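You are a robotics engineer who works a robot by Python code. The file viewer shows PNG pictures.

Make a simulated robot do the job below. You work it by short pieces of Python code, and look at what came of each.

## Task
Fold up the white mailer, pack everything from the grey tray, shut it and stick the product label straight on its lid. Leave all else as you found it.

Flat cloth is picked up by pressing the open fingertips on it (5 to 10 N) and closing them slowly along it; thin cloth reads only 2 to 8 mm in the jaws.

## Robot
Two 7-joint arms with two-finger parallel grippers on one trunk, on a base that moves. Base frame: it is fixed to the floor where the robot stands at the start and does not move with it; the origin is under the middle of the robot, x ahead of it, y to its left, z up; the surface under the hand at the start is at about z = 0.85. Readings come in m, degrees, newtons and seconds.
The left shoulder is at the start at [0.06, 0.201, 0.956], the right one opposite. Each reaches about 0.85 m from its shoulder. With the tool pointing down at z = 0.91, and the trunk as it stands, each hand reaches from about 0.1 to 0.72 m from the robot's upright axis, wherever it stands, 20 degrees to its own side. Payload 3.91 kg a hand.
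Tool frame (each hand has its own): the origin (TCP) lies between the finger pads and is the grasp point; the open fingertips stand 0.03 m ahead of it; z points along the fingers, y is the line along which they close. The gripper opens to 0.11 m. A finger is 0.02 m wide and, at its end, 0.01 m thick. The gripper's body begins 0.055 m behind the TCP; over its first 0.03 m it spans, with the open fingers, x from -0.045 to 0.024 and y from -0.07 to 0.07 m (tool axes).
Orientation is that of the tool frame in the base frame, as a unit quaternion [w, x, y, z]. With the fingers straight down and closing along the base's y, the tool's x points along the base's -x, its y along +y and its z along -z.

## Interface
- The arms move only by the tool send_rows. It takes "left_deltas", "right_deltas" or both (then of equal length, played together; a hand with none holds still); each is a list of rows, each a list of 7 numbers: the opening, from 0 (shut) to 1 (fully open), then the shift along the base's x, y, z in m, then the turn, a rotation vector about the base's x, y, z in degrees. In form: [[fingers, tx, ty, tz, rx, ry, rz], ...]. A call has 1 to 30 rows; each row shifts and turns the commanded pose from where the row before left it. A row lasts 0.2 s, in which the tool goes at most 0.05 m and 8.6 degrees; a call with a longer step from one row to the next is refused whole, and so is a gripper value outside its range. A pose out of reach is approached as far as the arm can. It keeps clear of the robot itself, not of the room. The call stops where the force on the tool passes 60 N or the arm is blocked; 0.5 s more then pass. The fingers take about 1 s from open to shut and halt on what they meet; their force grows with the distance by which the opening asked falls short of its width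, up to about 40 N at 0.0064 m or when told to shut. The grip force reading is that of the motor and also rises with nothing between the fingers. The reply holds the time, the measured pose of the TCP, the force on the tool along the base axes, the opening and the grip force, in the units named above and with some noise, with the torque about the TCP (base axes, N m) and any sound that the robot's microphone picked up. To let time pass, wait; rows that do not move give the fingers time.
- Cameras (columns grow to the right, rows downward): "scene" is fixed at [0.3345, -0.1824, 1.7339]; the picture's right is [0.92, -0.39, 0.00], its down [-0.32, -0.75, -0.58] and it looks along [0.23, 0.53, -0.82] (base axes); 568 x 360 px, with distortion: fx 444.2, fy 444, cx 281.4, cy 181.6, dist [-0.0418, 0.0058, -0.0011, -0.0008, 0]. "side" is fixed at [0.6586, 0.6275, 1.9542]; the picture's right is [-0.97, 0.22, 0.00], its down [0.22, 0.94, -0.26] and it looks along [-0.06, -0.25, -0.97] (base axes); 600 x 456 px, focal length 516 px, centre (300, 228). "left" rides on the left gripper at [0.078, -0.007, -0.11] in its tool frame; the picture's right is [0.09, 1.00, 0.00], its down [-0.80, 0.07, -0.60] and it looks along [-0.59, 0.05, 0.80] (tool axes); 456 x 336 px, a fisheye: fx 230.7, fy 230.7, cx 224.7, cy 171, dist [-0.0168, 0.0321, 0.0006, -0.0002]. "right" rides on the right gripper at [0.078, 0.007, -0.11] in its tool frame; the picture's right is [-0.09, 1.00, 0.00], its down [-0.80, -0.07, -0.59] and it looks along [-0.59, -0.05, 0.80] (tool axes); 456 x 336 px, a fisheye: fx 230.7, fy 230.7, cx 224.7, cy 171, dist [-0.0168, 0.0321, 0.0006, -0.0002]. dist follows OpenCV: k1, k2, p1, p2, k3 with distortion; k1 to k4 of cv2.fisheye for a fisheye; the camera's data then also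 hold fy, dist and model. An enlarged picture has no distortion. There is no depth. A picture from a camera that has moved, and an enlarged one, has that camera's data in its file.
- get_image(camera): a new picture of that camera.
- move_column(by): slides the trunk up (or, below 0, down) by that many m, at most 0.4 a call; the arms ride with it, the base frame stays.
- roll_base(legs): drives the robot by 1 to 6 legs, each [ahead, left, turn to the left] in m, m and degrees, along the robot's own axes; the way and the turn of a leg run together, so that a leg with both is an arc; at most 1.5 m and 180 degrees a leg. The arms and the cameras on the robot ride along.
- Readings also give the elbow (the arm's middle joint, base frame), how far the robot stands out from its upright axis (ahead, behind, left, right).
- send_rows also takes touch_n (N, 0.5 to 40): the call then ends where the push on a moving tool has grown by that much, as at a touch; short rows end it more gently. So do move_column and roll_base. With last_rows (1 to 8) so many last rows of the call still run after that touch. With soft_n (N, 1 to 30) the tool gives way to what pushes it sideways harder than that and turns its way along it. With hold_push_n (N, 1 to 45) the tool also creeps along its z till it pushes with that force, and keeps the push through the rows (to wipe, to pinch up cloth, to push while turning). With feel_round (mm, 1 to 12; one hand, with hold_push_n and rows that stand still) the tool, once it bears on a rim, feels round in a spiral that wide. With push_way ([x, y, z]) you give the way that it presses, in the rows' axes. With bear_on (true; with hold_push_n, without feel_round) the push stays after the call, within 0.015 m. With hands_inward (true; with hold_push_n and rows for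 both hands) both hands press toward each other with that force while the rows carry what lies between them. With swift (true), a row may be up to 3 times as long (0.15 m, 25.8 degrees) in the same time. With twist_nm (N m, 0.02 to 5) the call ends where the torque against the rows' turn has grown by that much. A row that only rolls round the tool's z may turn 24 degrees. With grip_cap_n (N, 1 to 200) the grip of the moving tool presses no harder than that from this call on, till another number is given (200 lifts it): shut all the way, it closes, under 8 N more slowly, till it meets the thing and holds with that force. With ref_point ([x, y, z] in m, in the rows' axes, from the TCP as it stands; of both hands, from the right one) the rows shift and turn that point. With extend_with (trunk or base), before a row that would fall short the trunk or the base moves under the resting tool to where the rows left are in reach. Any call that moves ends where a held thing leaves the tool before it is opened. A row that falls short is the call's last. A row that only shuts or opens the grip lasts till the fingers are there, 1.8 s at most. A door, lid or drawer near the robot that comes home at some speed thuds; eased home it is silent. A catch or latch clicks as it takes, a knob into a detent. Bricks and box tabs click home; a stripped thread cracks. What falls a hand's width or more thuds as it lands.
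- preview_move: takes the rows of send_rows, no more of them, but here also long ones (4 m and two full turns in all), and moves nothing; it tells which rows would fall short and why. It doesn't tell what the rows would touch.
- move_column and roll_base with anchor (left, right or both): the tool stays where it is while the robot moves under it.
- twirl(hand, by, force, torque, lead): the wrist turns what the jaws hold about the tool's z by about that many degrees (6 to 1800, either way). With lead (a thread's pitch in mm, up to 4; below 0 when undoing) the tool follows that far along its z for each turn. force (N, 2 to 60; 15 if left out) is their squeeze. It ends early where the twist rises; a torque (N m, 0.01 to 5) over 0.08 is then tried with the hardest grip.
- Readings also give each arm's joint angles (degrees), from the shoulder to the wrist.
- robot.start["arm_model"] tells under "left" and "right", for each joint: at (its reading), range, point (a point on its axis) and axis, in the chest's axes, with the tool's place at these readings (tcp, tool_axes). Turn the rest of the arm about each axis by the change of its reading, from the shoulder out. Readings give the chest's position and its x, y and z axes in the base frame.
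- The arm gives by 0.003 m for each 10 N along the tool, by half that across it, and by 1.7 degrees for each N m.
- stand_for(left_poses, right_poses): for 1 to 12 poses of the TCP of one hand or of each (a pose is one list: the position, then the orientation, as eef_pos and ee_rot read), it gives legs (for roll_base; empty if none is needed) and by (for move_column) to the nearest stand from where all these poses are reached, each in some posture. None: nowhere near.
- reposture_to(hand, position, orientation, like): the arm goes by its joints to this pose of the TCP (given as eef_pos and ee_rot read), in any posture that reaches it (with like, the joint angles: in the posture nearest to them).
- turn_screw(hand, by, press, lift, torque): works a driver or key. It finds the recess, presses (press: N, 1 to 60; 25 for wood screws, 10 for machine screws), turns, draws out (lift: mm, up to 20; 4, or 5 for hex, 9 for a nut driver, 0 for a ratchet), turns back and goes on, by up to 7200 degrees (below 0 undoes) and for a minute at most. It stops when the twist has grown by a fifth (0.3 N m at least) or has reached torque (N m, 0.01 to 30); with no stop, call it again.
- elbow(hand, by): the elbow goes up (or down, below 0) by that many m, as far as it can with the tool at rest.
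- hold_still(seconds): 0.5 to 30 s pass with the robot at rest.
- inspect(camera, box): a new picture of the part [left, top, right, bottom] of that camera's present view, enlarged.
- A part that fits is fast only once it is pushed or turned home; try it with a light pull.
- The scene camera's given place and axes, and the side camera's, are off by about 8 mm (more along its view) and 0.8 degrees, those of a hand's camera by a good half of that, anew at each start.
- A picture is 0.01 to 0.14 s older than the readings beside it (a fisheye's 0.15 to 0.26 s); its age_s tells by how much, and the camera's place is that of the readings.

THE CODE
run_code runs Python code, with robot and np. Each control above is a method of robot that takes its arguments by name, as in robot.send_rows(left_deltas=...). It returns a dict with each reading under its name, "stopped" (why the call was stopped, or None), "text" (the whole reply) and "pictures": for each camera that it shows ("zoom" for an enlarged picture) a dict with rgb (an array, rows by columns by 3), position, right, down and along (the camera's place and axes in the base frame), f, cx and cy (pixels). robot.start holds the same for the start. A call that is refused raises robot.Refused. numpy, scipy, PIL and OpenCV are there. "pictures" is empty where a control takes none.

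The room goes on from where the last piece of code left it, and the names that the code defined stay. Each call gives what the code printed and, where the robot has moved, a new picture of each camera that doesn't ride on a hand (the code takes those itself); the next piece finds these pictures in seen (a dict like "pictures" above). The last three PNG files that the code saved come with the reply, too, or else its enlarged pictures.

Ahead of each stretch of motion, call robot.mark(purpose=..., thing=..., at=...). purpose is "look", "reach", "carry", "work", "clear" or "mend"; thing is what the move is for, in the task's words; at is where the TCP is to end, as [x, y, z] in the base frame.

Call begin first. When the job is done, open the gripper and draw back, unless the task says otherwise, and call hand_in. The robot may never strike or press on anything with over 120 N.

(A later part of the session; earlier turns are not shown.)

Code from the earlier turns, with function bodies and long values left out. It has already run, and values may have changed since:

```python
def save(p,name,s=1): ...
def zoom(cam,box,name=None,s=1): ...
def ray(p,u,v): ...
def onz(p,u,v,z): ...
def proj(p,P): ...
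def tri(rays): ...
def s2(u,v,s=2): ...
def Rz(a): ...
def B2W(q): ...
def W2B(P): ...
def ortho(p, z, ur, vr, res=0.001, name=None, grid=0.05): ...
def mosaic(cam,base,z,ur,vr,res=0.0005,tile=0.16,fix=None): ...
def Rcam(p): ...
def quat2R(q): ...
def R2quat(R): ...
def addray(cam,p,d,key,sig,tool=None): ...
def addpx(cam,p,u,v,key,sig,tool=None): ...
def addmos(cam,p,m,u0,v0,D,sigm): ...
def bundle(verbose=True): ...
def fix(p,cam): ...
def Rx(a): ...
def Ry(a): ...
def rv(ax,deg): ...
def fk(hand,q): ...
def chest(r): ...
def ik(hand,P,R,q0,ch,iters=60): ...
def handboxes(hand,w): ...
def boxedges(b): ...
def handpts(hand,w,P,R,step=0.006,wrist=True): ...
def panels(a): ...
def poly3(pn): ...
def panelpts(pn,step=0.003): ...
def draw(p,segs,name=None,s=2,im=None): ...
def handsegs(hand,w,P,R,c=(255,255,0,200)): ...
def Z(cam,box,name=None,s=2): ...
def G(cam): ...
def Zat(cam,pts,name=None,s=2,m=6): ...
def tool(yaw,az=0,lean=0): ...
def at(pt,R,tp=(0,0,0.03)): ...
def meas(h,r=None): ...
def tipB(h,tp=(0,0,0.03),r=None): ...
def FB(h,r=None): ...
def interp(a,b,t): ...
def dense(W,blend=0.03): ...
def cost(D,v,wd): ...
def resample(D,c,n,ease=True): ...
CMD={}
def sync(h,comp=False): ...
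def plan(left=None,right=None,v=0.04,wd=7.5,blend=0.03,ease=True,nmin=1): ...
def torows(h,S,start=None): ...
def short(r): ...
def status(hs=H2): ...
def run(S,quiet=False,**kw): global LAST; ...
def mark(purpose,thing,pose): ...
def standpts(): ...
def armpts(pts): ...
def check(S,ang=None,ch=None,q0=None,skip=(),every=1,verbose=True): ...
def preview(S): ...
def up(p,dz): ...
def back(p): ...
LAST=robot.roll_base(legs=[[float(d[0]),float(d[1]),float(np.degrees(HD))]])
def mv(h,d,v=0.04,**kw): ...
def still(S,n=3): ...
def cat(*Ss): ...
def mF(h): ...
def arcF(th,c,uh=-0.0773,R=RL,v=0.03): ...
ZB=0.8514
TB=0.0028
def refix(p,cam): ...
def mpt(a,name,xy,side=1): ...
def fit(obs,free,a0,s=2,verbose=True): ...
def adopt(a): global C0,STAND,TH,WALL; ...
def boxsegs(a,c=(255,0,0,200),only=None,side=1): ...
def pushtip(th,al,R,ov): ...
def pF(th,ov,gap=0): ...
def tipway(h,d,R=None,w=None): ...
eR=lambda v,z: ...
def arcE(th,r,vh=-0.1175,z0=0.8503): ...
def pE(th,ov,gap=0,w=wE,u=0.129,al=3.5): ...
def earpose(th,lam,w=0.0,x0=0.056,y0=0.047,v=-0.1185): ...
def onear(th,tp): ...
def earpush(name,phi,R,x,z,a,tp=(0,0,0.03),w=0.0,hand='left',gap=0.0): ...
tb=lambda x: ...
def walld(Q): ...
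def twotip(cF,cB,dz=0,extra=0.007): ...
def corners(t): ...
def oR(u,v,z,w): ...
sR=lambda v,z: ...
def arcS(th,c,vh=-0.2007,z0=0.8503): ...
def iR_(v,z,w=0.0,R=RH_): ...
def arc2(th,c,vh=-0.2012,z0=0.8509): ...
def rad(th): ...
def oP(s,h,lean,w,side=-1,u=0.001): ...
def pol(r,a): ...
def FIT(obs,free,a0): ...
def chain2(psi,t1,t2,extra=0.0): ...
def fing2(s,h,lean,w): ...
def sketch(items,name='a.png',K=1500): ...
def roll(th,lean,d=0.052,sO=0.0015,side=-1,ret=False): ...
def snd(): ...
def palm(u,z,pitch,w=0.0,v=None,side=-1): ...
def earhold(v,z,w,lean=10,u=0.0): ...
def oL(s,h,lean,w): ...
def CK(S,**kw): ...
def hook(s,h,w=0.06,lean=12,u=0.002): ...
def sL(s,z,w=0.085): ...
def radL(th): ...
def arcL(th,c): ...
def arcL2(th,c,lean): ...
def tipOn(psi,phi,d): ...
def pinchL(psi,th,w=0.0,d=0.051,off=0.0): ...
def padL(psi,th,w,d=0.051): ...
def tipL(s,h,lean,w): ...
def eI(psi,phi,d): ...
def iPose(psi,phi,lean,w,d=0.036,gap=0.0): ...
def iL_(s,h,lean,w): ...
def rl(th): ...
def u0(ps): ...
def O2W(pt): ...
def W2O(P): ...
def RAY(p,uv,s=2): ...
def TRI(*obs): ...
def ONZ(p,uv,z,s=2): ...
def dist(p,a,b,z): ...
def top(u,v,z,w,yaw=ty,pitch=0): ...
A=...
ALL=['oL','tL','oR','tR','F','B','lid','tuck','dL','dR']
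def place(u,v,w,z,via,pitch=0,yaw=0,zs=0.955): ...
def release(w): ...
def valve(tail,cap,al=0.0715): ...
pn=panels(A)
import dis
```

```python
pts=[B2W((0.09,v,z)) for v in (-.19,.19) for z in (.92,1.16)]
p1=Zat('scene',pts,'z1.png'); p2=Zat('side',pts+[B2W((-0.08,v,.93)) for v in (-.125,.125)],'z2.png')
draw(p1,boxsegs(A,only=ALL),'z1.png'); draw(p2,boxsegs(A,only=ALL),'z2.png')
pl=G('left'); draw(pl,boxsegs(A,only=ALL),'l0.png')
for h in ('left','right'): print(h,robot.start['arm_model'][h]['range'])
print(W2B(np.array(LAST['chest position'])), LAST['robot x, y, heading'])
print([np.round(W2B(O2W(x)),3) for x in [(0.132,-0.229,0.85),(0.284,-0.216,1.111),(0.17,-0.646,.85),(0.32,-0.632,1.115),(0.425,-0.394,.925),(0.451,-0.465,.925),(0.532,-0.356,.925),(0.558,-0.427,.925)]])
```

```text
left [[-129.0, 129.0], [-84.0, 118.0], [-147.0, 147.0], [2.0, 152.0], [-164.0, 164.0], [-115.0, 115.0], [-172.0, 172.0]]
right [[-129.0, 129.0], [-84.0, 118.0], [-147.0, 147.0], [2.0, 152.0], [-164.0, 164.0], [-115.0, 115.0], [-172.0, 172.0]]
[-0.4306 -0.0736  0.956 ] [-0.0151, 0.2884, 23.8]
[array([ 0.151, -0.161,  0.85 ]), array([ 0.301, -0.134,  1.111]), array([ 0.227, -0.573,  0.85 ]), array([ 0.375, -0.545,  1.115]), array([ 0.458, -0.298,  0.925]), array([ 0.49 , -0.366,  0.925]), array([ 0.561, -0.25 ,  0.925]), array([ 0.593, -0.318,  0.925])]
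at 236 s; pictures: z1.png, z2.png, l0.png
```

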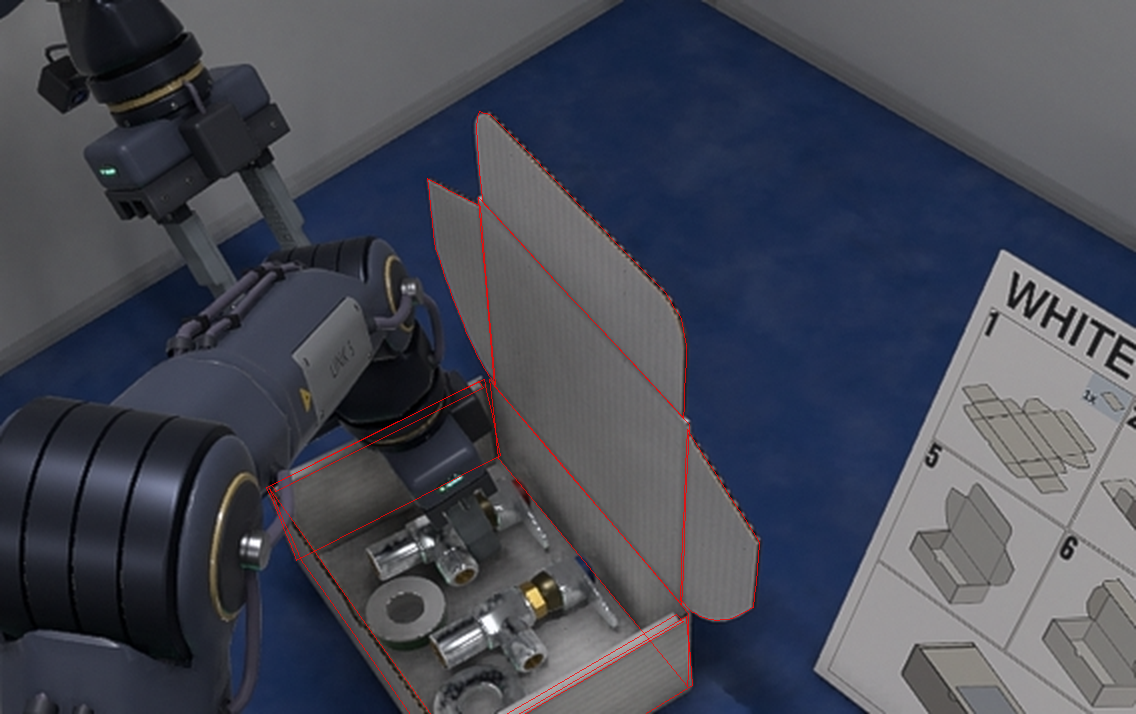

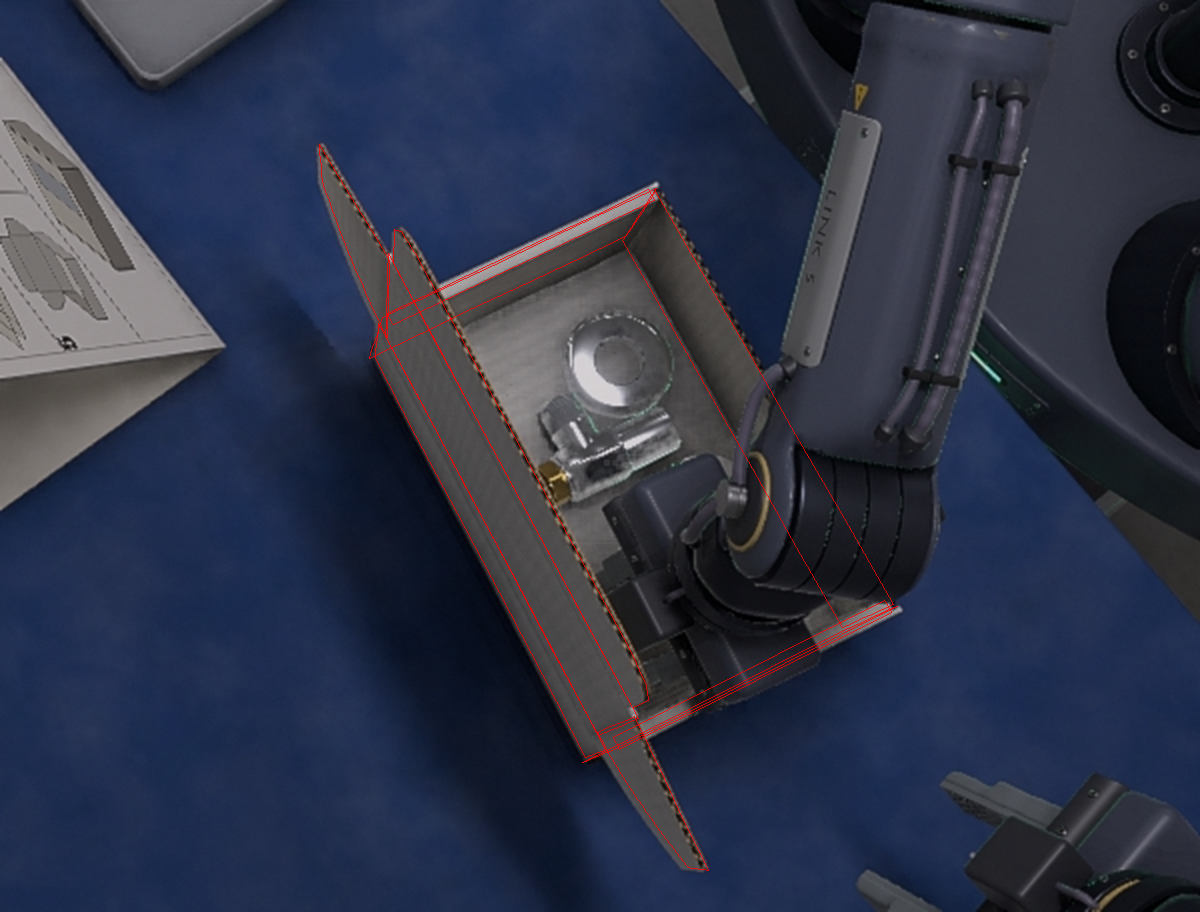

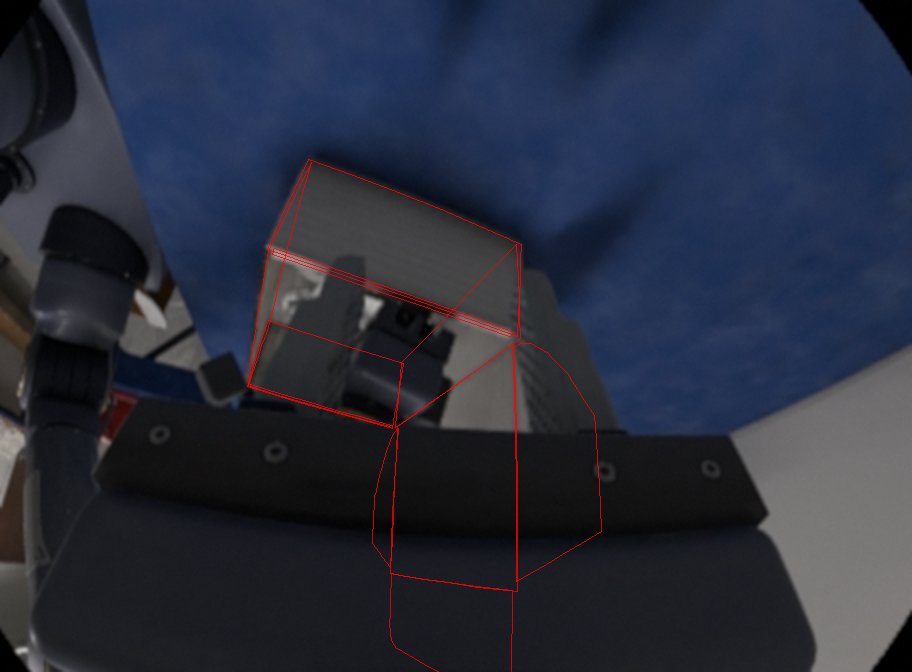

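```python
def RBm(): 
    o=B2W((0,0,0)); return np.stack([B2W(e)-o for e in np.eye(3)],1)
def poseB(pt,Rb,tp,w):
    R=RBm()@Rb; return (B2W(pt)-R@np.array(tp,float),R,w)
Vv=np.array([0,1.,0])
def YN(a):
    a=np.radians(a); return np.array([-np.sin(a),0,np.cos(a)]),np.array([-np.cos(a),0,-np.sin(a)])
def hinge(B):
    b=np.radians(B); return np.array([0.079+0.0775*np.cos(b),0,ZB+0.0775*np.sin(b)])
def lidpt(B,phi,y,n,v):
    Y,N=YN(phi); return hinge(B)+y*Y+n*N+v*Vv
def ANG(B,phi,th=0,dL=0,dR=0):
    a=dict(A); a.update(B=B,lid=phi+90-B,tuck=th,dL=dL,dR=dR); return a
def fork(B,phi,th,w,x0=0.030,v0=-0.062,al=45,s=1,bk=0,dn=0,extra=0):
    X,N=YN(phi+th); c=lidpt(B,phi,0.1548,0,0)
    pt=c+x0*X+v0*Vv+dn*N
    X,N=YN(phi+th+extra)
    a=np.radians(al); z=-X*np.cos(a)+Vv*np.sin(a); x=s*(-X*np.sin(a)-Vv*np.cos(a)); y=np.cross(z,x)
    return poseB(pt-bk*z,np.stack([x,y,z],1),(0,0,0.03),w)
def flapR(phi,sg,s,c=(-0.90,-0.40,-0.10),lam=48):
    Y,N=YN(phi); O=sg*Vv
    cc=c[0]*N+c[1]*O+c[2]*Y; cc/=np.linalg.norm(cc)
    l=np.radians(lam); b=O*np.sin(l)+Y*np.cos(l); b=b-N*(b@cc)/(N@cc); b/=np.linalg.norm(b)
    z=-b; x=np.cross(cc,z)
    if x@O*s<0: x=-x
    y=np.cross(z,x)
    return np.stack([x,y,z],1), np.sign(-y@cc)   # second: sign of tool y on which the front finger sits
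def sweep(B,phi,dl,sg,s,w,xc=0.052,yc=0.098,gap=0,Rb=None):
    Y,N=YN(phi); O=sg*Vv; d=np.radians(dl)
    f=O*np.cos(d)+N*np.sin(d); m=-N*np.cos(d)+O*np.sin(d)
    R,sf=flapR(phi,sg,s) if Rb is None else Rb
    h=0.01*abs(R[:,0]@m)+0.005*abs(R[:,1]@m)
    pt=lidpt(B,phi,yc,0,sg*0.111)+xc*f+(0.0014+h+gap)*m
    return poseB(pt,R,(0,sf*(w/2+0.005),0.03),w)
def fingerpts(pose,sf,step=0.002):
    P,R,w=pose; out=[]
    for b in handboxes('left',w)[:3]:
        g=np.stack(np.meshgrid(*[np.linspace(a,c,max(2,int((c-a)/step)+1)) for a,c in b],indexing='ij'),-1).reshape(-1,3)
        g[:,1]*=sf; out.append(g)
    g=np.concatenate(out)@R.T+P
    return (g-B2W((0,0,0)))@RBm()
def inlid(B,phi,pts):
    Y,N=YN(phi); d=pts-hinge(B); return np.stack([d@Y,d@N,d@Vv],-1)
B0=85.96; ph0=-5.5
# check model sign conventions
print(mpt(ANG(88,40,60,90,90),'tuck',(0.05,0),0), lidpt(88,40,0.1548,0,0)+0.05*YN(100)[0])
print(mpt(ANG(88,40,60,90,90),'dL',(0.05,-0.1),0), lidpt(88,40,0.1,0.05,0.111))
for sg in (1,-1):
  for w in (0.05,0.046):
    p=sweep(B0,ph0,100,sg,1,w); R,sf=flapR(ph0,sg,1)
    q=inlid(B0,ph0,fingerpts(p,-sf)); k=np.argmax(q[:,1]); print(sg,w,'R nearest (y,n,v)',np.round(q[k],4),'b',np.round(-R[:,2],2),'cam',np.round(R[:,0],2))
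```

```text
[-0.067   0.      1.0388] [-0.067   0.      1.0388]
[-0.0209  0.111   0.9733] [-0.0209  0.111   0.9733]
1 0.05 R nearest (y,n,v) [0.1002 0.0047 0.0834] b [0.43 0.69 0.58] cam [ 0.11  0.6  -0.79]
1 0.046 R nearest (y,n,v) [0.1006 0.0084 0.085 ] b [0.43 0.69 0.58] cam [ 0.11  0.6  -0.79]
-1 0.05 R nearest (y,n,v) [ 0.1002  0.0047 -0.0834] b [ 0.43 -0.69  0.58] cam [ 0.11 -0.6  -0.79]
-1 0.046 R nearest (y,n,v) [ 0.1006  0.0084 -0.085 ] b [ 0.43 -0.69  0.58] cam [ 0.11 -0.6  -0.79]
at 236 s; pictures: none, as the robot has not moved
```

```python
flapR.__defaults__=((-0.94,-0.32,-0.10),48)
def wR(sg=1,xc=0.052,dl=100):
    R,sf=flapR(0,sg,1)
    ws=np.linspace(0.04,0.075,36); ns=[inlid(88,0,fingerpts(sweep(88,0,dl,sg,1,w,xc),-sf,0.01))[:,1].max() for w in ws]
    return float(np.interp(0.0014,-np.array(ns),ws))
W0=wR(); print(W0)
def qpath(h,poses,q0=None):
    q=np.array(LAST[h+'_joint angles'],float) if q0 is None else q0; out=[]
    ch=chest(LAST)
    for p in poses:
        res=ik(h,p[0],p[1],q,ch); q=res[0]; out.append((np.round(q).astype(int),round(float(res[1]),4)))
    return out
print(ik('right',CMD['right'][0],CMD['right'][1],np.array(LAST['right_joint angles'],float),chest(LAST)))
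```

```text
0.05407277962023302
(array([-45.4307,  45.9448, -12.125 ,  84.7597, -18.0584,  56.5311,  58.3644]), np.float64(1.2994875298991458e-05), np.float64(0.005205993147572972), array([[0.1   , 0.179 , 0.805 ],
       [0.1225, 0.1286, 0.9562],
       [0.1593, 0.1719, 1.0401],
       [0.2453, 0.2728, 1.2361],
       [0.2831, 0.3526, 1.1895],
       [0.3633, 0.5222, 1.0904],
       [0.3752, 0.5246, 1.0215]]))
at 236 s; pictures: none, as the robot has not moved
```

```python
def show(h,Ws,q0=None,start=None):
    q=np.array(LAST[h+'_joint angles'],float) if q0 is None else q0
    prev=CMD[h] if start is None else start; ch=chest(LAST)
    for name,p in Ws:
        for t in np.linspace(0,1,13)[1:]:
            pp=interp(prev,p,t); res=ik(h,pp[0],pp[1],q,ch); q=res[0]
        print(' ',name,np.round(q).astype(int),round(float(res[1]),4),'elb',np.round(W2B(res[3][3]),2)); prev=p
    return q
for s in (1,-1):
    print('right s',s)
    Ws=[('up',top(0.02,0.05,0.98,0.04,0,10)),('pre',fork(B0,ph0,0,0.04,s=s,bk=0.07)),('in',fork(B0,ph0,0,0.02,s=s))]+[('th%d'%t,fork(B0,ph0,t,0.006,s=s)) for t in (40,80,115,55)]
    Ws+=[('out',fork(B0,ph0,55,0.02,s=s,bk=0.07)),('f0',sweep(B0,ph0,0,-1,s,0.064,gap=0.01)),('f50',sweep(B0,ph0,50,-1,s,0.064)),('f100',sweep(B0,ph0,100,-1,s,0.064)),('t48',sweep(89,48,100,-1,s,W0))]
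    Ws+=[('tuckpush',at((-0.09,0,1.0),tool(0,180,45))+(0,))]
    show('right',Ws)
for s in (1,):
    print('left s',s)
    Ws=[('f0',sweep(B0,ph0,0,1,s,0.064,gap=0.01)),('f50',sweep(B0,ph0,50,1,s,0.064)),('f100',sweep(B0,ph0,100,1,s,0.064)),('t48',sweep(89,48,100,1,s,W0))]
    show('left',Ws)
```

```text
right s 1
  up [-48  36 -11  77 -17  74  54] 0.0001 elb [-0.21 -0.19  1.26]
  pre [  0  25   6  50  22  97 -67] 0.0 elb [-0.17 -0.34  1.24]
  in [ -3  25   7  63  21  85 -69] 0.0 elb [-0.18 -0.33  1.25]
  th40 [ -3   4  10  97  21  43 -98] 0.0 elb [-0.29 -0.37  1.27]
  th80 [  29   -4   39  124  112   22 -171] 0.0009 elb [-0.33 -0.37  1.28]
  th115 [ 119  -83   72  135  163  111 -171] 0.0227 elb [-0.22  0.03  1.1 ]
  th55 [ 115  -74   51  108  113  107 -144] 0.0 elb [-0.25  0.01  1.15]
  out [ 115  -67   43  109  104  114 -147] 0.0001 elb [-0.25 -0.02  1.18]
  f0 [ 128  -50  106   64   69  114 -121] 0.2346 elb [-0.2  -0.12  1.23]
  f50 [ 128  -47  104   71   65  114 -122] 0.1645 elb [-0.2  -0.13  1.24]
  f100 [ 128  -48  104   73   68  114 -118] 0.1226 elb [-0.2  -0.12  1.24]
  t48 [ 100  -39   73  122   73   76 -171] 0.0 elb [-0.32 -0.15  1.27]
  tuckpush [ 58 -83  71 116  47  59  10] 0.0 elb [-0.56 -0.05  1.09]
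right s -1
  up [-48  36 -11  77 -17  74  54] 0.0001 elb [-0.21 -0.19  1.26]
  pre [-15  26 -21  50  35 100 107] 0.0 elb [-0.18 -0.3   1.25]
  in [-20  26 -20  63  33  88 105] 0.0 elb [-0.19 -0.29  1.26]
  th40 [-29   4 -18  97  24  44  80] 0.0 elb [-0.29 -0.36  1.28]
  th80 [-34  -3 -23 124 117  19 -43] 0.0001 elb [-0.32 -0.39  1.27]
  th115 [-26  16 -28 134 140  71 -94] 0.0 elb [-0.24 -0.32  1.28]
  th55 [-31  -1 -18 108  30  27  63] 0.0001 elb [-0.32 -0.38  1.27]
  out [-28 -12 -16 109  20  36  71] 0.0001 elb [-0.37 -0.42  1.25]
  f0 [ -1  47 -27  44  47 114  80] 0.0 elb [-0.08 -0.29  1.18]
  f50 [ -8  36 -28  62  43 107  76] 0.0 elb [-0.13 -0.29  1.22]
  f100 [-13  34 -28  68  43 101  78] 0.0 elb [-0.14 -0.28  1.23]
  t48 [-28  -2 -26 122  34  39  39] 0.0 elb [-0.32 -0.38  1.27]
  tuckpush [-56  16  12 116 -60  72 104] 0.0 elb [-0.27 -0.29  1.29]
left s 1
  f0 [ -8  85  25   3   8 114 -87] 0.1894 elb [-0.08  0.17  1.  ]
  f50 [ -2  70  32   3   2 114 -88] 0.0743 elb [-0.1   0.23  1.07]
  f100 [  5  59  40  32   0 114 -84] 0.0106 elb [-0.15  0.27  1.11]
  t48 [  46   24   59  103    9   53 -135] 0.0 elb [-0.36  0.35  1.21]
at 236 s; pictures: none, as the robot has not moved
```

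```python
def sw(B,phi,dl,sg,w,xc=0.052,yc=0.092,gap=0,c=None,lam=48):
    s=1 if sg>0 else -1
    c1=np.array(CF[sg]); c0=np.array(CS[sg]); t=np.clip(dl/85,0,1)
    cc=c0+(c1-c0)*t if c is None else c
    return sweep(B,phi,dl,sg,s,w,xc,yc,gap,Rb=flapR(phi,sg,s,cc,lam))
CF={1:(-0.92,-0.33,0.18),-1:(-0.93,-0.33,0.05)}; CS={1:(-0.97,-0.10,0.22),-1:(-0.96,-0.20,0.12)}
def wR2(sg,xc=0.052,dl=100):
    R,sf=flapR(0,sg,sg,CF[sg])
    ws=np.linspace(0.04,0.075,36); ns=[inlid(88,0,fingerpts(sw(88,0,dl,sg,w,xc),-sf,0.01))[:,1].max() for w in ws]
    w=float(np.interp(0.0014,-np.array(ns),ws)); q=inlid(88,0,fingerpts(sw(88,0,dl,sg,w,xc),-sf,0.01)); print(sg,w,np.round(q[np.argmax(q[:,1])],4)); return w
WL=wR2(1); WR=wR2(-1)
for lam in (48,40,55):
    print('left',lam)
    Ws=[('f0',sw(B0,ph0,0,1,0.064,gap=0.01,lam=lam)),('f50',sw(B0,ph0,50,1,0.064,lam=lam)),('f100',sw(B0,ph0,100,1,0.064,lam=lam)),('t48',sw(89,48,100,1,WL,lam=lam))]
    show('left',Ws)
for al in (58,):
    print('right',al)
    kw=dict(s=-1,al=al,x0=0.034,v0=-0.066)
    Ws=[('up',top(0.02,0.05,0.98,0.04,0,10)),('pre',fork(B0,ph0,0,0.04,bk=0.06,**kw)),('in',fork(B0,ph0,0,0.02,**kw))]+[('th%d'%t,fork(B0,ph0,t,0.006,**kw)) for t in (40,60,80,100,115,55)]
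    Ws+=[('out',fork(B0,ph0,55,0.02,bk=0.06,**kw)),('f0',sw(B0,ph0,0,-1,0.064,gap=0.01)),('f50',sw(B0,ph0,50,-1,0.064)),('f100',sw(B0,ph0,100,-1,0.064)),('t48',sw(89,48,100,-1,WR))]
    Ws+=[('tuckpush',at((-0.09,0,1.0),tool(-90,200,45))+(0,))]
    show('right',Ws)
```

```text
1 0.05734500754651296 [ 0.1106 -0.0014  0.0843]
-1 0.055326367953693854 [ 0.1026 -0.0014 -0.085 ]
left 48
  f0 [   4   55   16   26   15  104 -100] 0.0001 elb [-0.16  0.27  1.13]
  f50 [   6   48   17   42   16  104 -105] 0.0 elb [-0.19  0.28  1.16]
  f100 [   3   46   19   48   16  103 -106] 0.0 elb [-0.19  0.27  1.17]
  t48 [  40   15   43  111   34   47 -171] 0.0 elb [-0.38  0.31  1.24]
left 40
  f0 [  1  53  14  29   9 102 -99] 0.0001 elb [-0.16  0.26  1.15]
  f50 [   3   45   16   43    9  101 -104] 0.0 elb [-0.2   0.27  1.18]
  f100 [   0   43   17   49   10  100 -105] 0.0 elb [-0.2   0.26  1.19]
  t48 [  41    9   45  116   38   38 -171] 0.0 elb [-0.4   0.29  1.26]
left 55
  f0 [   6   58   17   24   21  106 -100] 0.0001 elb [-0.15  0.28  1.11]
  f50 [   8   50   19   40   21  106 -106] 0.0 elb [-0.18  0.29  1.15]
  f100 [   5   49   20   46   21  105 -106] 0.0 elb [-0.18  0.28  1.16]
  t48 [  38   20   40  105   33   55 -171] 0.0 elb [-0.36  0.32  1.23]
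right 58
  up [-48  36 -11  77 -17  74  54] 0.0001 elb [-0.21 -0.19  1.26]
  pre [ -9  22 -19  63  45  93  98] 0.0 elb [-0.19 -0.32  1.26]
  in [-13  23 -18  71  45  84  96] 0.0 elb [-0.19 -0.31  1.26]
  th40 [-17   6 -14  98  47  52  57] 0.0 elb [-0.28 -0.36  1.28]
  th60 [-16   1 -13 110  63  40  23] 0.0 elb [-0.31 -0.37  1.27]
  th80 [-14   1 -14 120  91  40 -22] 0.0 elb [-0.31 -0.37  1.27]
  th100 [-12   6 -16 126 111  53 -61] 0.0001 elb [-0.28 -0.36  1.27]
  th115 [ -9  14 -17 127 116  68 -82] 0.0 elb [-0.24 -0.34  1.27]
  th55 [-16   2 -13 107  58  42  33] 0.0 elb [-0.3  -0.37  1.27]
  out [-14  -6 -16 107  51  50  38] 0.0 elb [-0.34 -0.39  1.27]
  f0 [ -2  35 -22  61  40  95  72] 0.0 elb [-0.13 -0.31  1.22]
  f50 [ -6  29 -22  71  38  95  71] 0.0 elb [-0.16 -0.31  1.24]
  f100 [-10  29 -20  73  38  93  73] 0.0 elb [-0.16 -0.3   1.24]
  t48 [-18  -4 -17 126  42  34  24] 0.0 elb [-0.33 -0.38  1.27]
  tuckpush [ 48 -23  98 124 -31  36 171] 0.0 elb [-0.42 -0.29  1.28]
at 236 s; pictures: none, as the robot has not moved
```

```python
def sw(B,phi,dl,sg,w,xc=0.052,yc=0.092,gap=0,c=None,lam=46):
    c1=np.array(CF[sg]); c0=np.array(CS[sg]); t=np.clip(dl/85,0,1)
    cc=c0+(c1-c0)*t if c is None else c
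    return sweep(B,phi,dl,sg,-1,w,xc,yc,gap,Rb=flapR(phi,sg,-1,cc,lam))
CF={1:(-0.92,-0.33,0.15),-1:(-0.93,-0.33,0.05)}
def wR2(sg,xc=0.052,dl=100):
    R,sf=flapR(0,sg,-1,CF[sg],46)
    ws=np.linspace(0.04,0.075,36); ns=[inlid(88,0,fingerpts(sw(88,0,dl,sg,w,xc),-sf,0.01))[:,1].max() for w in ws]
    w=float(np.interp(0.0014,-np.array(ns),ws)); q=inlid(88,0,fingerpts(sw(88,0,dl,sg,w,xc),-sf,0.01)); print(sg,w,np.round(q[np.argmax(q[:,1])],4)); return w
WL=wR2(1); WR=wR2(-1)
FK=dict(s=-1,al=58,x0=0.034,v0=-0.066)
def shift(p,d,w=None): return (p[0]+RBm()@np.array(d,float),p[1],p[2] if w is None else w)
def mixR(pt,a,b,t,w):
    R=interp(a,b,t)[1]; return (B2W(pt)-R@np.array([0,0,0.03]),R,w)
pre=fork(B0,ph0,0,0.036,bk=0.066,**FK); print(tb(pre))
r0=top(0.028,0.069,0.90,0.041,-1.5,10)
WRr=[r0,top(0.018,0.055,0.965,0.04,-1.5,10),mixR((0.01,-0.04,1.05),r0,pre,0.4,0.036),mixR((0.05,-0.13,1.14),r0,pre,0.85,0.036),pre,fork(B0,ph0,0,0.036,bk=0.05,**FK)]
f0=sw(B0,ph0,0,1,0.066,gap=0.012); print(tb(f0))
lm=at((0.03,0.225,1.01),tool(5,110,30))+(0.06,)
WLl=[lm,shift(f0,(-0.005,0.052,0.01)),f0]
S=plan(left=WLl,right=WRr,v=0.042,wd=8.0,blend=0.025)
print(CK(S,ang=A))
show('left',[(str(i),p) for i,p in enumerate(WLl)]+[('f100',sw(B0,ph0,100,1,0.066)),('t48',sw(89,48,100,1,WL))]);
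```

```text
1 0.056918355816837574 [ 0.1085 -0.0014  0.0843]
-1 0.055451371631251696 [ 0.1024 -0.0014 -0.0849]
[ 0.1059 -0.122   1.1515]
[0.1512 0.1592 1.0231]
22 rows {'left -ikerr': (-0.002, 19), 'left jmargin': (1.0, (19, 6)), 'left wall': (0.0443, 18), 'left stand': (0.2966, 21), 'left table': (0.1306, 0), 'right -ikerr': (-0.0, 21), 'right jmargin': (18.4182, (18, 6)), 'right wall': (0.3202, 0), 'right stand': (0.1556, 21), 'right table': (0.0235, 0), 'right tL': (0.0108, 0), 'right iL': (0.0107, 0), 'hand-hand': (0.0723, 1), 'arm-arm': (0.1497, 1), 'left dL': (0.0046, 21)}
{'left': array([ -2,  55,  -9,  25,  33, 107,  76]), 'right': array([-12,  22, -23,  65,  47,  92,  97])}
  0 [ -1  21  -5  75  12  81 -13] 0.0 elb [-0.31  0.26  1.25]
  1 [  4  65  -4   3  32 114  81] 0.0221 elb [-0.13  0.26  1.08]
  2 [  0  55   2  25  25 106  78] 0.0 elb [-0.15  0.25  1.14]
  f100 [ -4  46   4  46  24 105  72] 0.0001 elb [-0.19  0.24  1.18]
  t48 [ 12  11  11 111  42  50   4] 0.0 elb [-0.38  0.27  1.26]
at 236 s; pictures: none, as the robot has not moved
```

```python
import cv2
FP=np.array([(0,.003),(.01,.004),(.021,.009),(.036,.021),(.052,.04),(.07,.069),(.07,.1245),(0,.149)])
def inpoly(P2,poly):
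    ok=np.ones(len(P2),bool)
    for a,b in zip(poly,np.roll(poly,-1,0)): ok&=((b[0]-a[0])*(P2[:,1]-a[1])-(b[1]-a[1])*(P2[:,0]-a[0]))>=0
    return ok
def flapgap(pose,sf,B,phi,dl,sg):
    Y,N=YN(phi); O=sg*Vv; d=np.radians(dl); f=O*np.cos(d)+N*np.sin(d); m=-N*np.cos(d)+O*np.sin(d)
    q=fingerpts(pose,sf)-lidpt(B,phi,0,0,sg*0.111); P2=np.stack([q@f,q@Y],1); k=inpoly(P2,FP)
    if not k.any(): return 1,None,m
    g=(q@m)[k]-0.0014; i=np.argmin(g); return g[i],P2[k][i],m
def sw2(B,phi,dl,sg,w,gap=0,verbose=False,**kw):
    p=sw(B,phi,dl,sg,w,**kw); sf=flapR(phi,sg,-1,CF[sg])[1]
    g,xy,m=flapgap(p,sf,B,phi,dl,sg)
    if verbose: print(dl,'gap',round(g,4),np.round(xy,3))
    return shift(p,(gap-g)*m)
for d in (0,10,20,30,45,60,80,100): sw2(B0,ph0,d,1,0.04,verbose=True)
CS={1:(-0.97,-0.12,0.18),-1:(-0.96,-0.20,0.12)}
f0=sw2(B0,ph0,0,1,0.012,gap=0.008); print(tb(f0))
lm=at((0.02,0.222,1.005),tool(0,115,30))+(0.02,)
Rm=interp(lm,f0,0.72)[1]
lw=mixR((0.105,0.208,1.02),lm,f0,0.72,0.012)
WLl=[lm,lw,mixR((0.128,0.19,1.022),lm,f0,0.92,0.012),f0]
S=plan(left=WLl,right=WRr,v=0.042,wd=8.0,blend=0.02)
print(CK(S,ang=A))
show('left',[(str(i),p) for i,p in enumerate(WLl)]);
print(preview(S))
```

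```text
0 gap -0.0087 [0.069 0.119]
10 gap -0.0045 [0.064 0.112]
20 gap -0.0008 [0.066 0.113]
30 gap -0.0 [0.051 0.098]
45 gap -0.0 [0.054 0.098]
60 gap -0.0 [0.056 0.098]
80 gap -0.0 [0.049 0.1  ]
100 gap 0.0 [0.052 0.1  ]
[0.1278 0.1617 1.019 ]
21 rows {'left -ikerr': (-0.0001, 8), 'left jmargin': (5.4969, (18, 6)), 'left wall': (0.0594, 16), 'left stand': (0.3138, 20), 'left table': (0.1306, 0), 'right -ikerr': (-0.0, 20), 'right jmargin': (18.3362, (17, 6)), 'right wall': (0.3202, 0), 'right stand': (0.1556, 20), 'right table': (0.0244, 0), 'right tL': (0.0107, 0), 'right iL': (0.0107, 0), 'hand-hand': (0.0735, 1), 'arm-arm': (0.1493, 1), 'left dL': (0.0095, 20)}
{'left': array([ -3,  51, -10,  34,  33, 106,  73]), 'right': array([-12,  22, -23,  65,  47,  92,  97])}
  0 [  0  18  -4  80  11  76 -19] 0.0 elb [-0.33  0.26  1.26]
  1 [ -1  46 -10  37  26 106  46] 0.0 elb [-0.19  0.26  1.18]
  2 [  0  54 -10  26  32 111  67] 0.0001 elb [-0.16  0.25  1.14]
  3 [ -3  51 -10  34  33 106  73] 0.0 elb [-0.17  0.25  1.16]
preview: every row is in reach
None
at 236 s; pictures: scene, side
```

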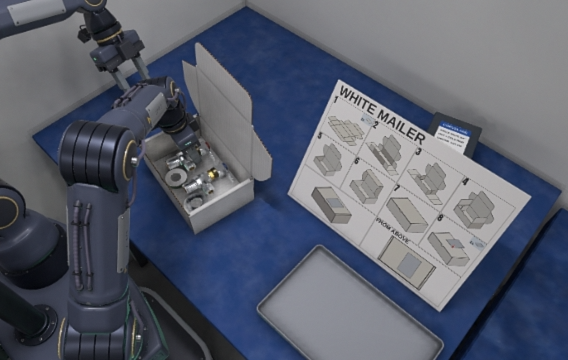

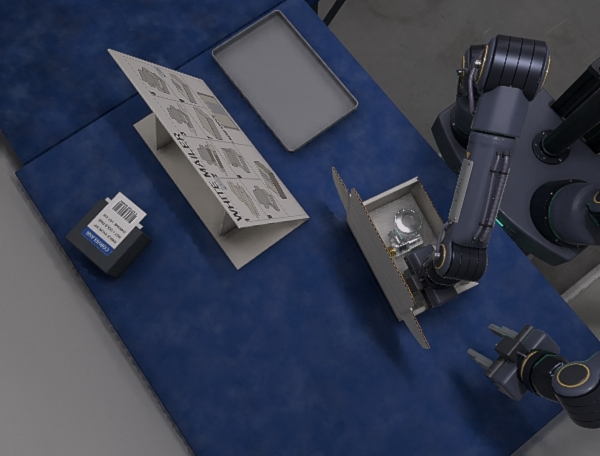

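```python
mark('reach','mailer lid: tuck flap and left dust flap',fork(B0,ph0,0,0.02,**FK))
r=run(S)
pr=G('right'); draw(pr,boxsegs(A,only=['lid','tuck','dR']),'r0.png')
pl=G('left'); draw(pl,boxsegs(A,only=['lid','tuck','dL']),'l0.png')
pts=[B2W((0.09,v,z)) for v in (-.19,.19) for z in (.92,1.16)]
p2=Zat('side',pts+[B2W((-0.08,v,.93)) for v in (-.125,.125)],'z2.png')
```

```text
t 241.5 stopped: None | left joints allow a turn about the tool's z of: [260.0, -100.0] | right joints allow a turn about the tool's z of: [80.0, -280.0]
left tipB [0.1278 0.162  1.018 ] F [ 1.  -0.4 -0.7] T [-0.01 -0.01  0.  ] w 0.0122 gf 0.2 err mm [-0.   0.2 -0.9] 0.3deg elb [-0.167  0.247  1.162] q [ -3  50 -10  35  32 105  73]
right tipB [ 0.1043 -0.105   1.1432] F [ 0.   0.1 -0.5] T [0.04 0.   0.01] w 0.0357 gf 0.0 err mm [-0.7  3.5  0.3] 0.3deg elb [-0.198 -0.318  1.263] q [-12  22 -22  65  46  92  98]
at 242 s; pictures: scene, side, r0.png, l0.png, z2.png
```

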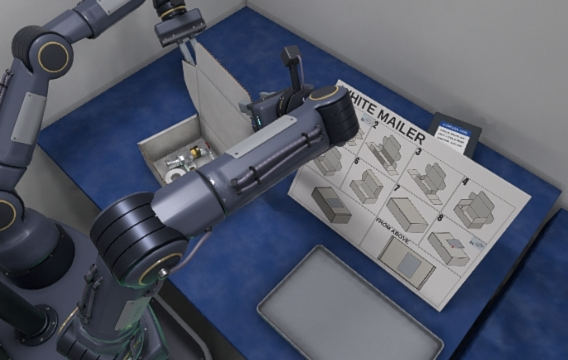

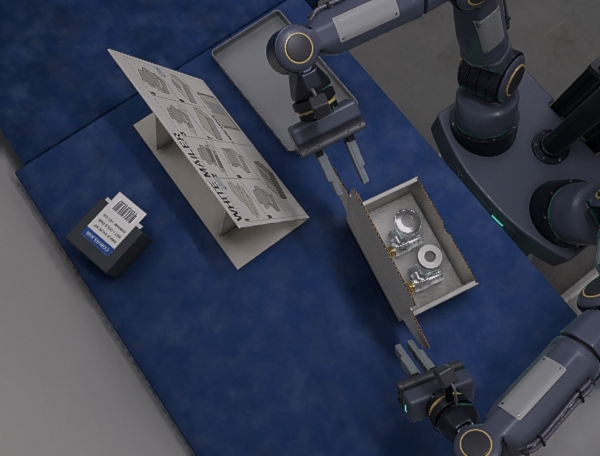

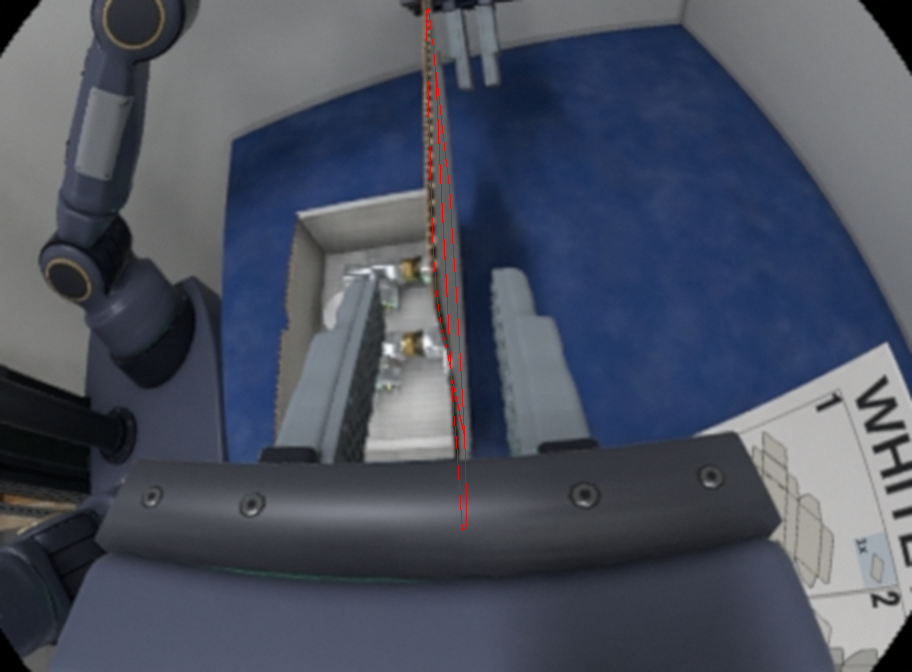

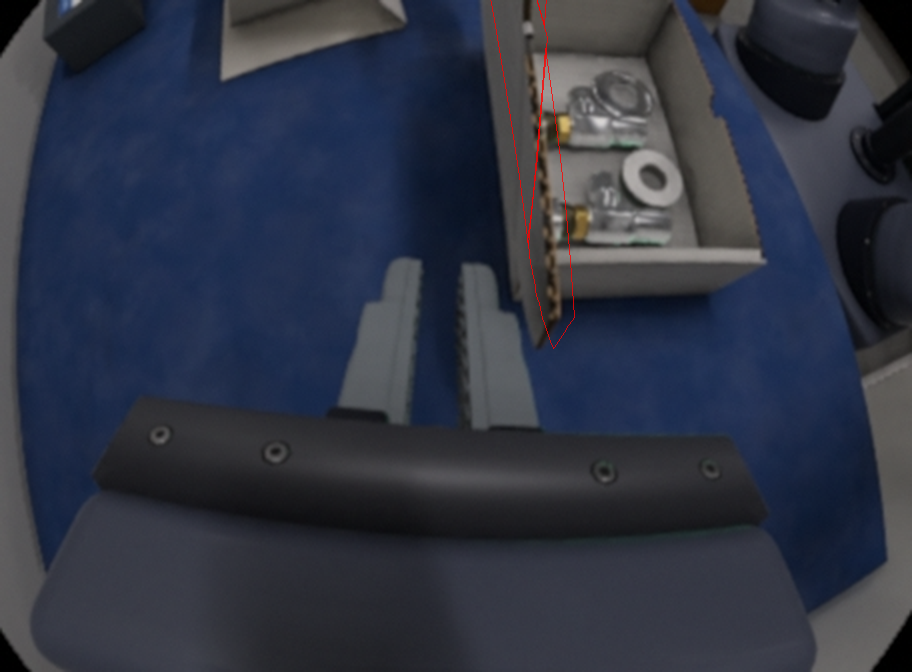

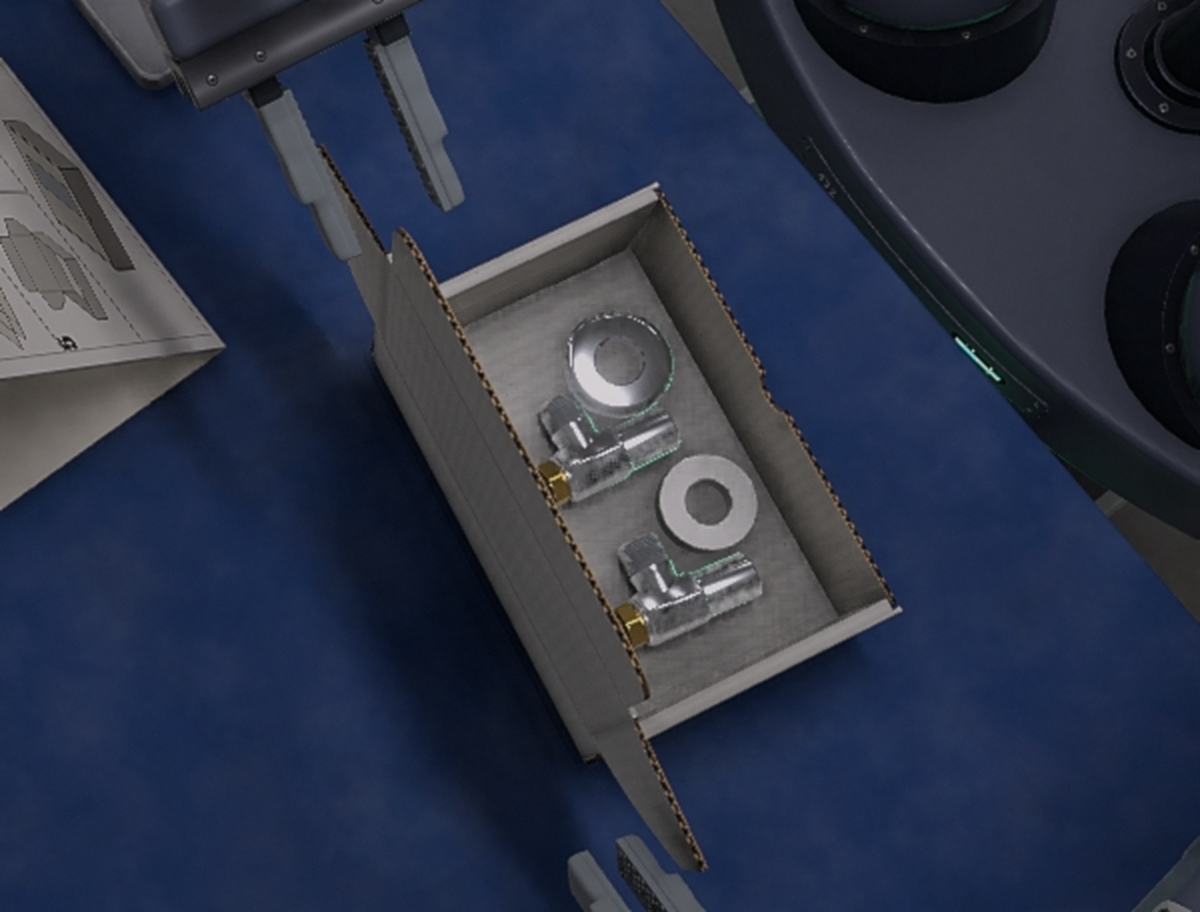

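```python
sync('right'); sync('left')
def fk_(th,w=0.0065,phi=ph0,ex=None,**k):
    ex=5*min(1,th/25) if ex is None else ex
    return fork(B0,phi,th,w,extra=ex,dn=-0.001*ex/5,**FK,**k)
Sin=plan(right=[fk_(0,0.018,bk=0.025),fk_(0,0.010)],v=0.02,blend=0.01)['right']
ths=[0,3,8,14,21,28,35,42,49,56,63,70,77,84,91,98,104,109,113,115]
Sf=Sin+[fk_(t) for t in ths]
angs=[ANG(B0,ph0,0)]*len(Sin)+[ANG(B0,ph0,t) for t in ths]
print(len(Sf),CK({'right':Sf},ang=lambda i:angs[i],skip=('tuck',)))
print(preview({'right':Sf}))
draw(p2,handsegs('left',LAST['left_gripper_width'],*meas('left')[:2])+handsegs('right',LAST['right_gripper_width'],*meas('right')[:2]),'z2.png')
```

```text
24 24 rows {'right -ikerr': (-0.0001, 0), 'right jmargin': (24.7271, (0, 6)), 'right wall': (0.4655, 4), 'right stand': (0.1398, 4), 'right table': (0.1109, 23), 'hand-hand': (0.225, 23), 'arm-arm': (0.2928, 23)}
{'right': array([-12,  16, -21, 127, 117,  73, -87])}
preview: every row is in reach
None
at 242 s; pictures: scene, side, z2.png
```

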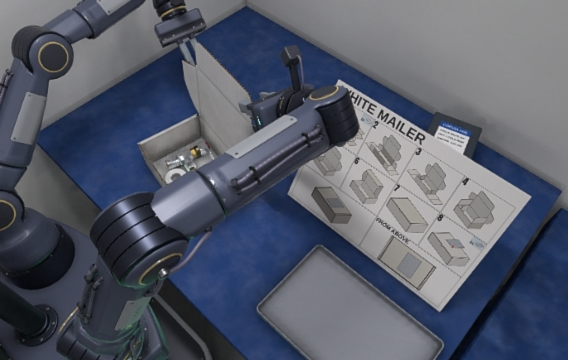

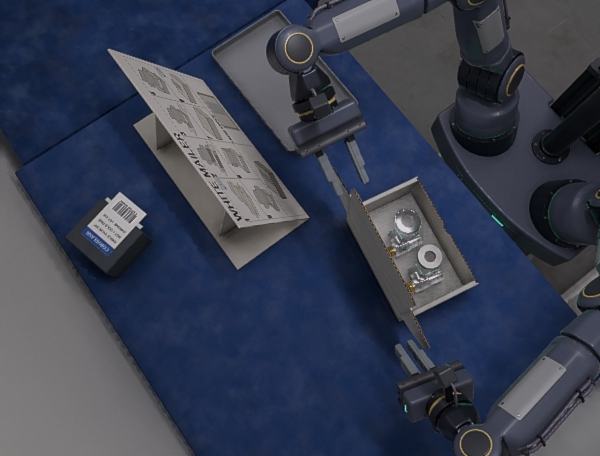

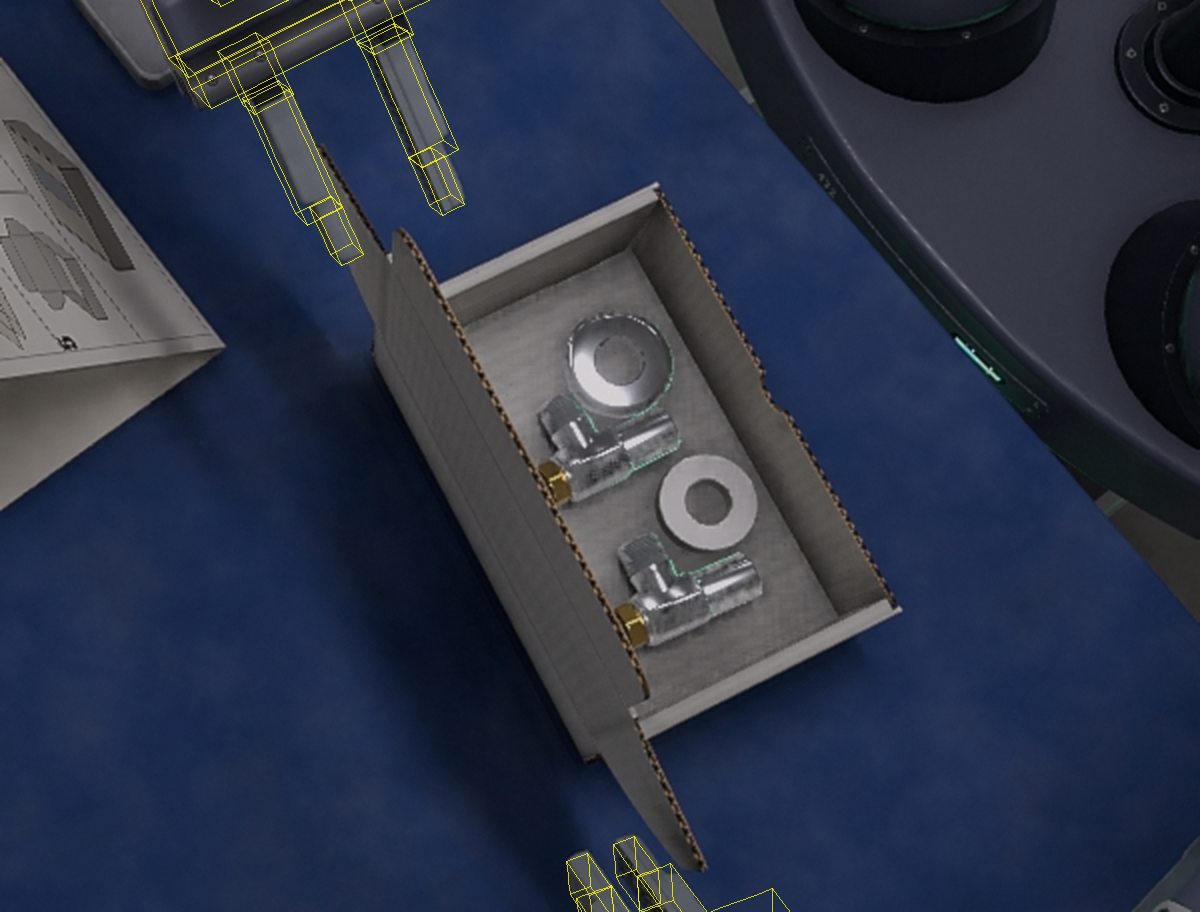

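```python
mark('work','mailer lid: tuck flap',fk_(115))
n1=len(Sin)+ths.index(56)+1
r=run({'right':Sf[:n1]})
pts=[B2W((u,v,z)) for u in (-0.02,0.1) for v in (-.19,.19) for z in (.92,1.14)]
a1=ANG(B0,ph0,56)
p1=Zat('scene',pts,'z1.png'); p2=Zat('side',pts+[B2W((-0.08,v,.93)) for v in (-.125,.125)],'z2.png')
draw(p1,boxsegs(a1,only=ALL),'z1.png'); draw(p2,boxsegs(a1,only=ALL),'z2.png')
pr=G('right'); draw(pr,boxsegs(a1,only=['lid','tuck','dR']),'r0.png')
```

```text
t 245.5 stopped: None | right joints allow a turn about the tool's z of: [150.0, -190.0]
right tipB [ 0.075  -0.0663  1.1057] F [-0.5  1.3  2.9] T [-0.11  0.16  0.12] w 0.0077 gf 5.0 err mm [ 1.4 -0.3  0.7] 0.6deg elb [-0.307 -0.373  1.277] q [-18   1 -15 109  62  40  23]
at 245 s; pictures: scene, side, z1.png, z2.png, r0.png
```

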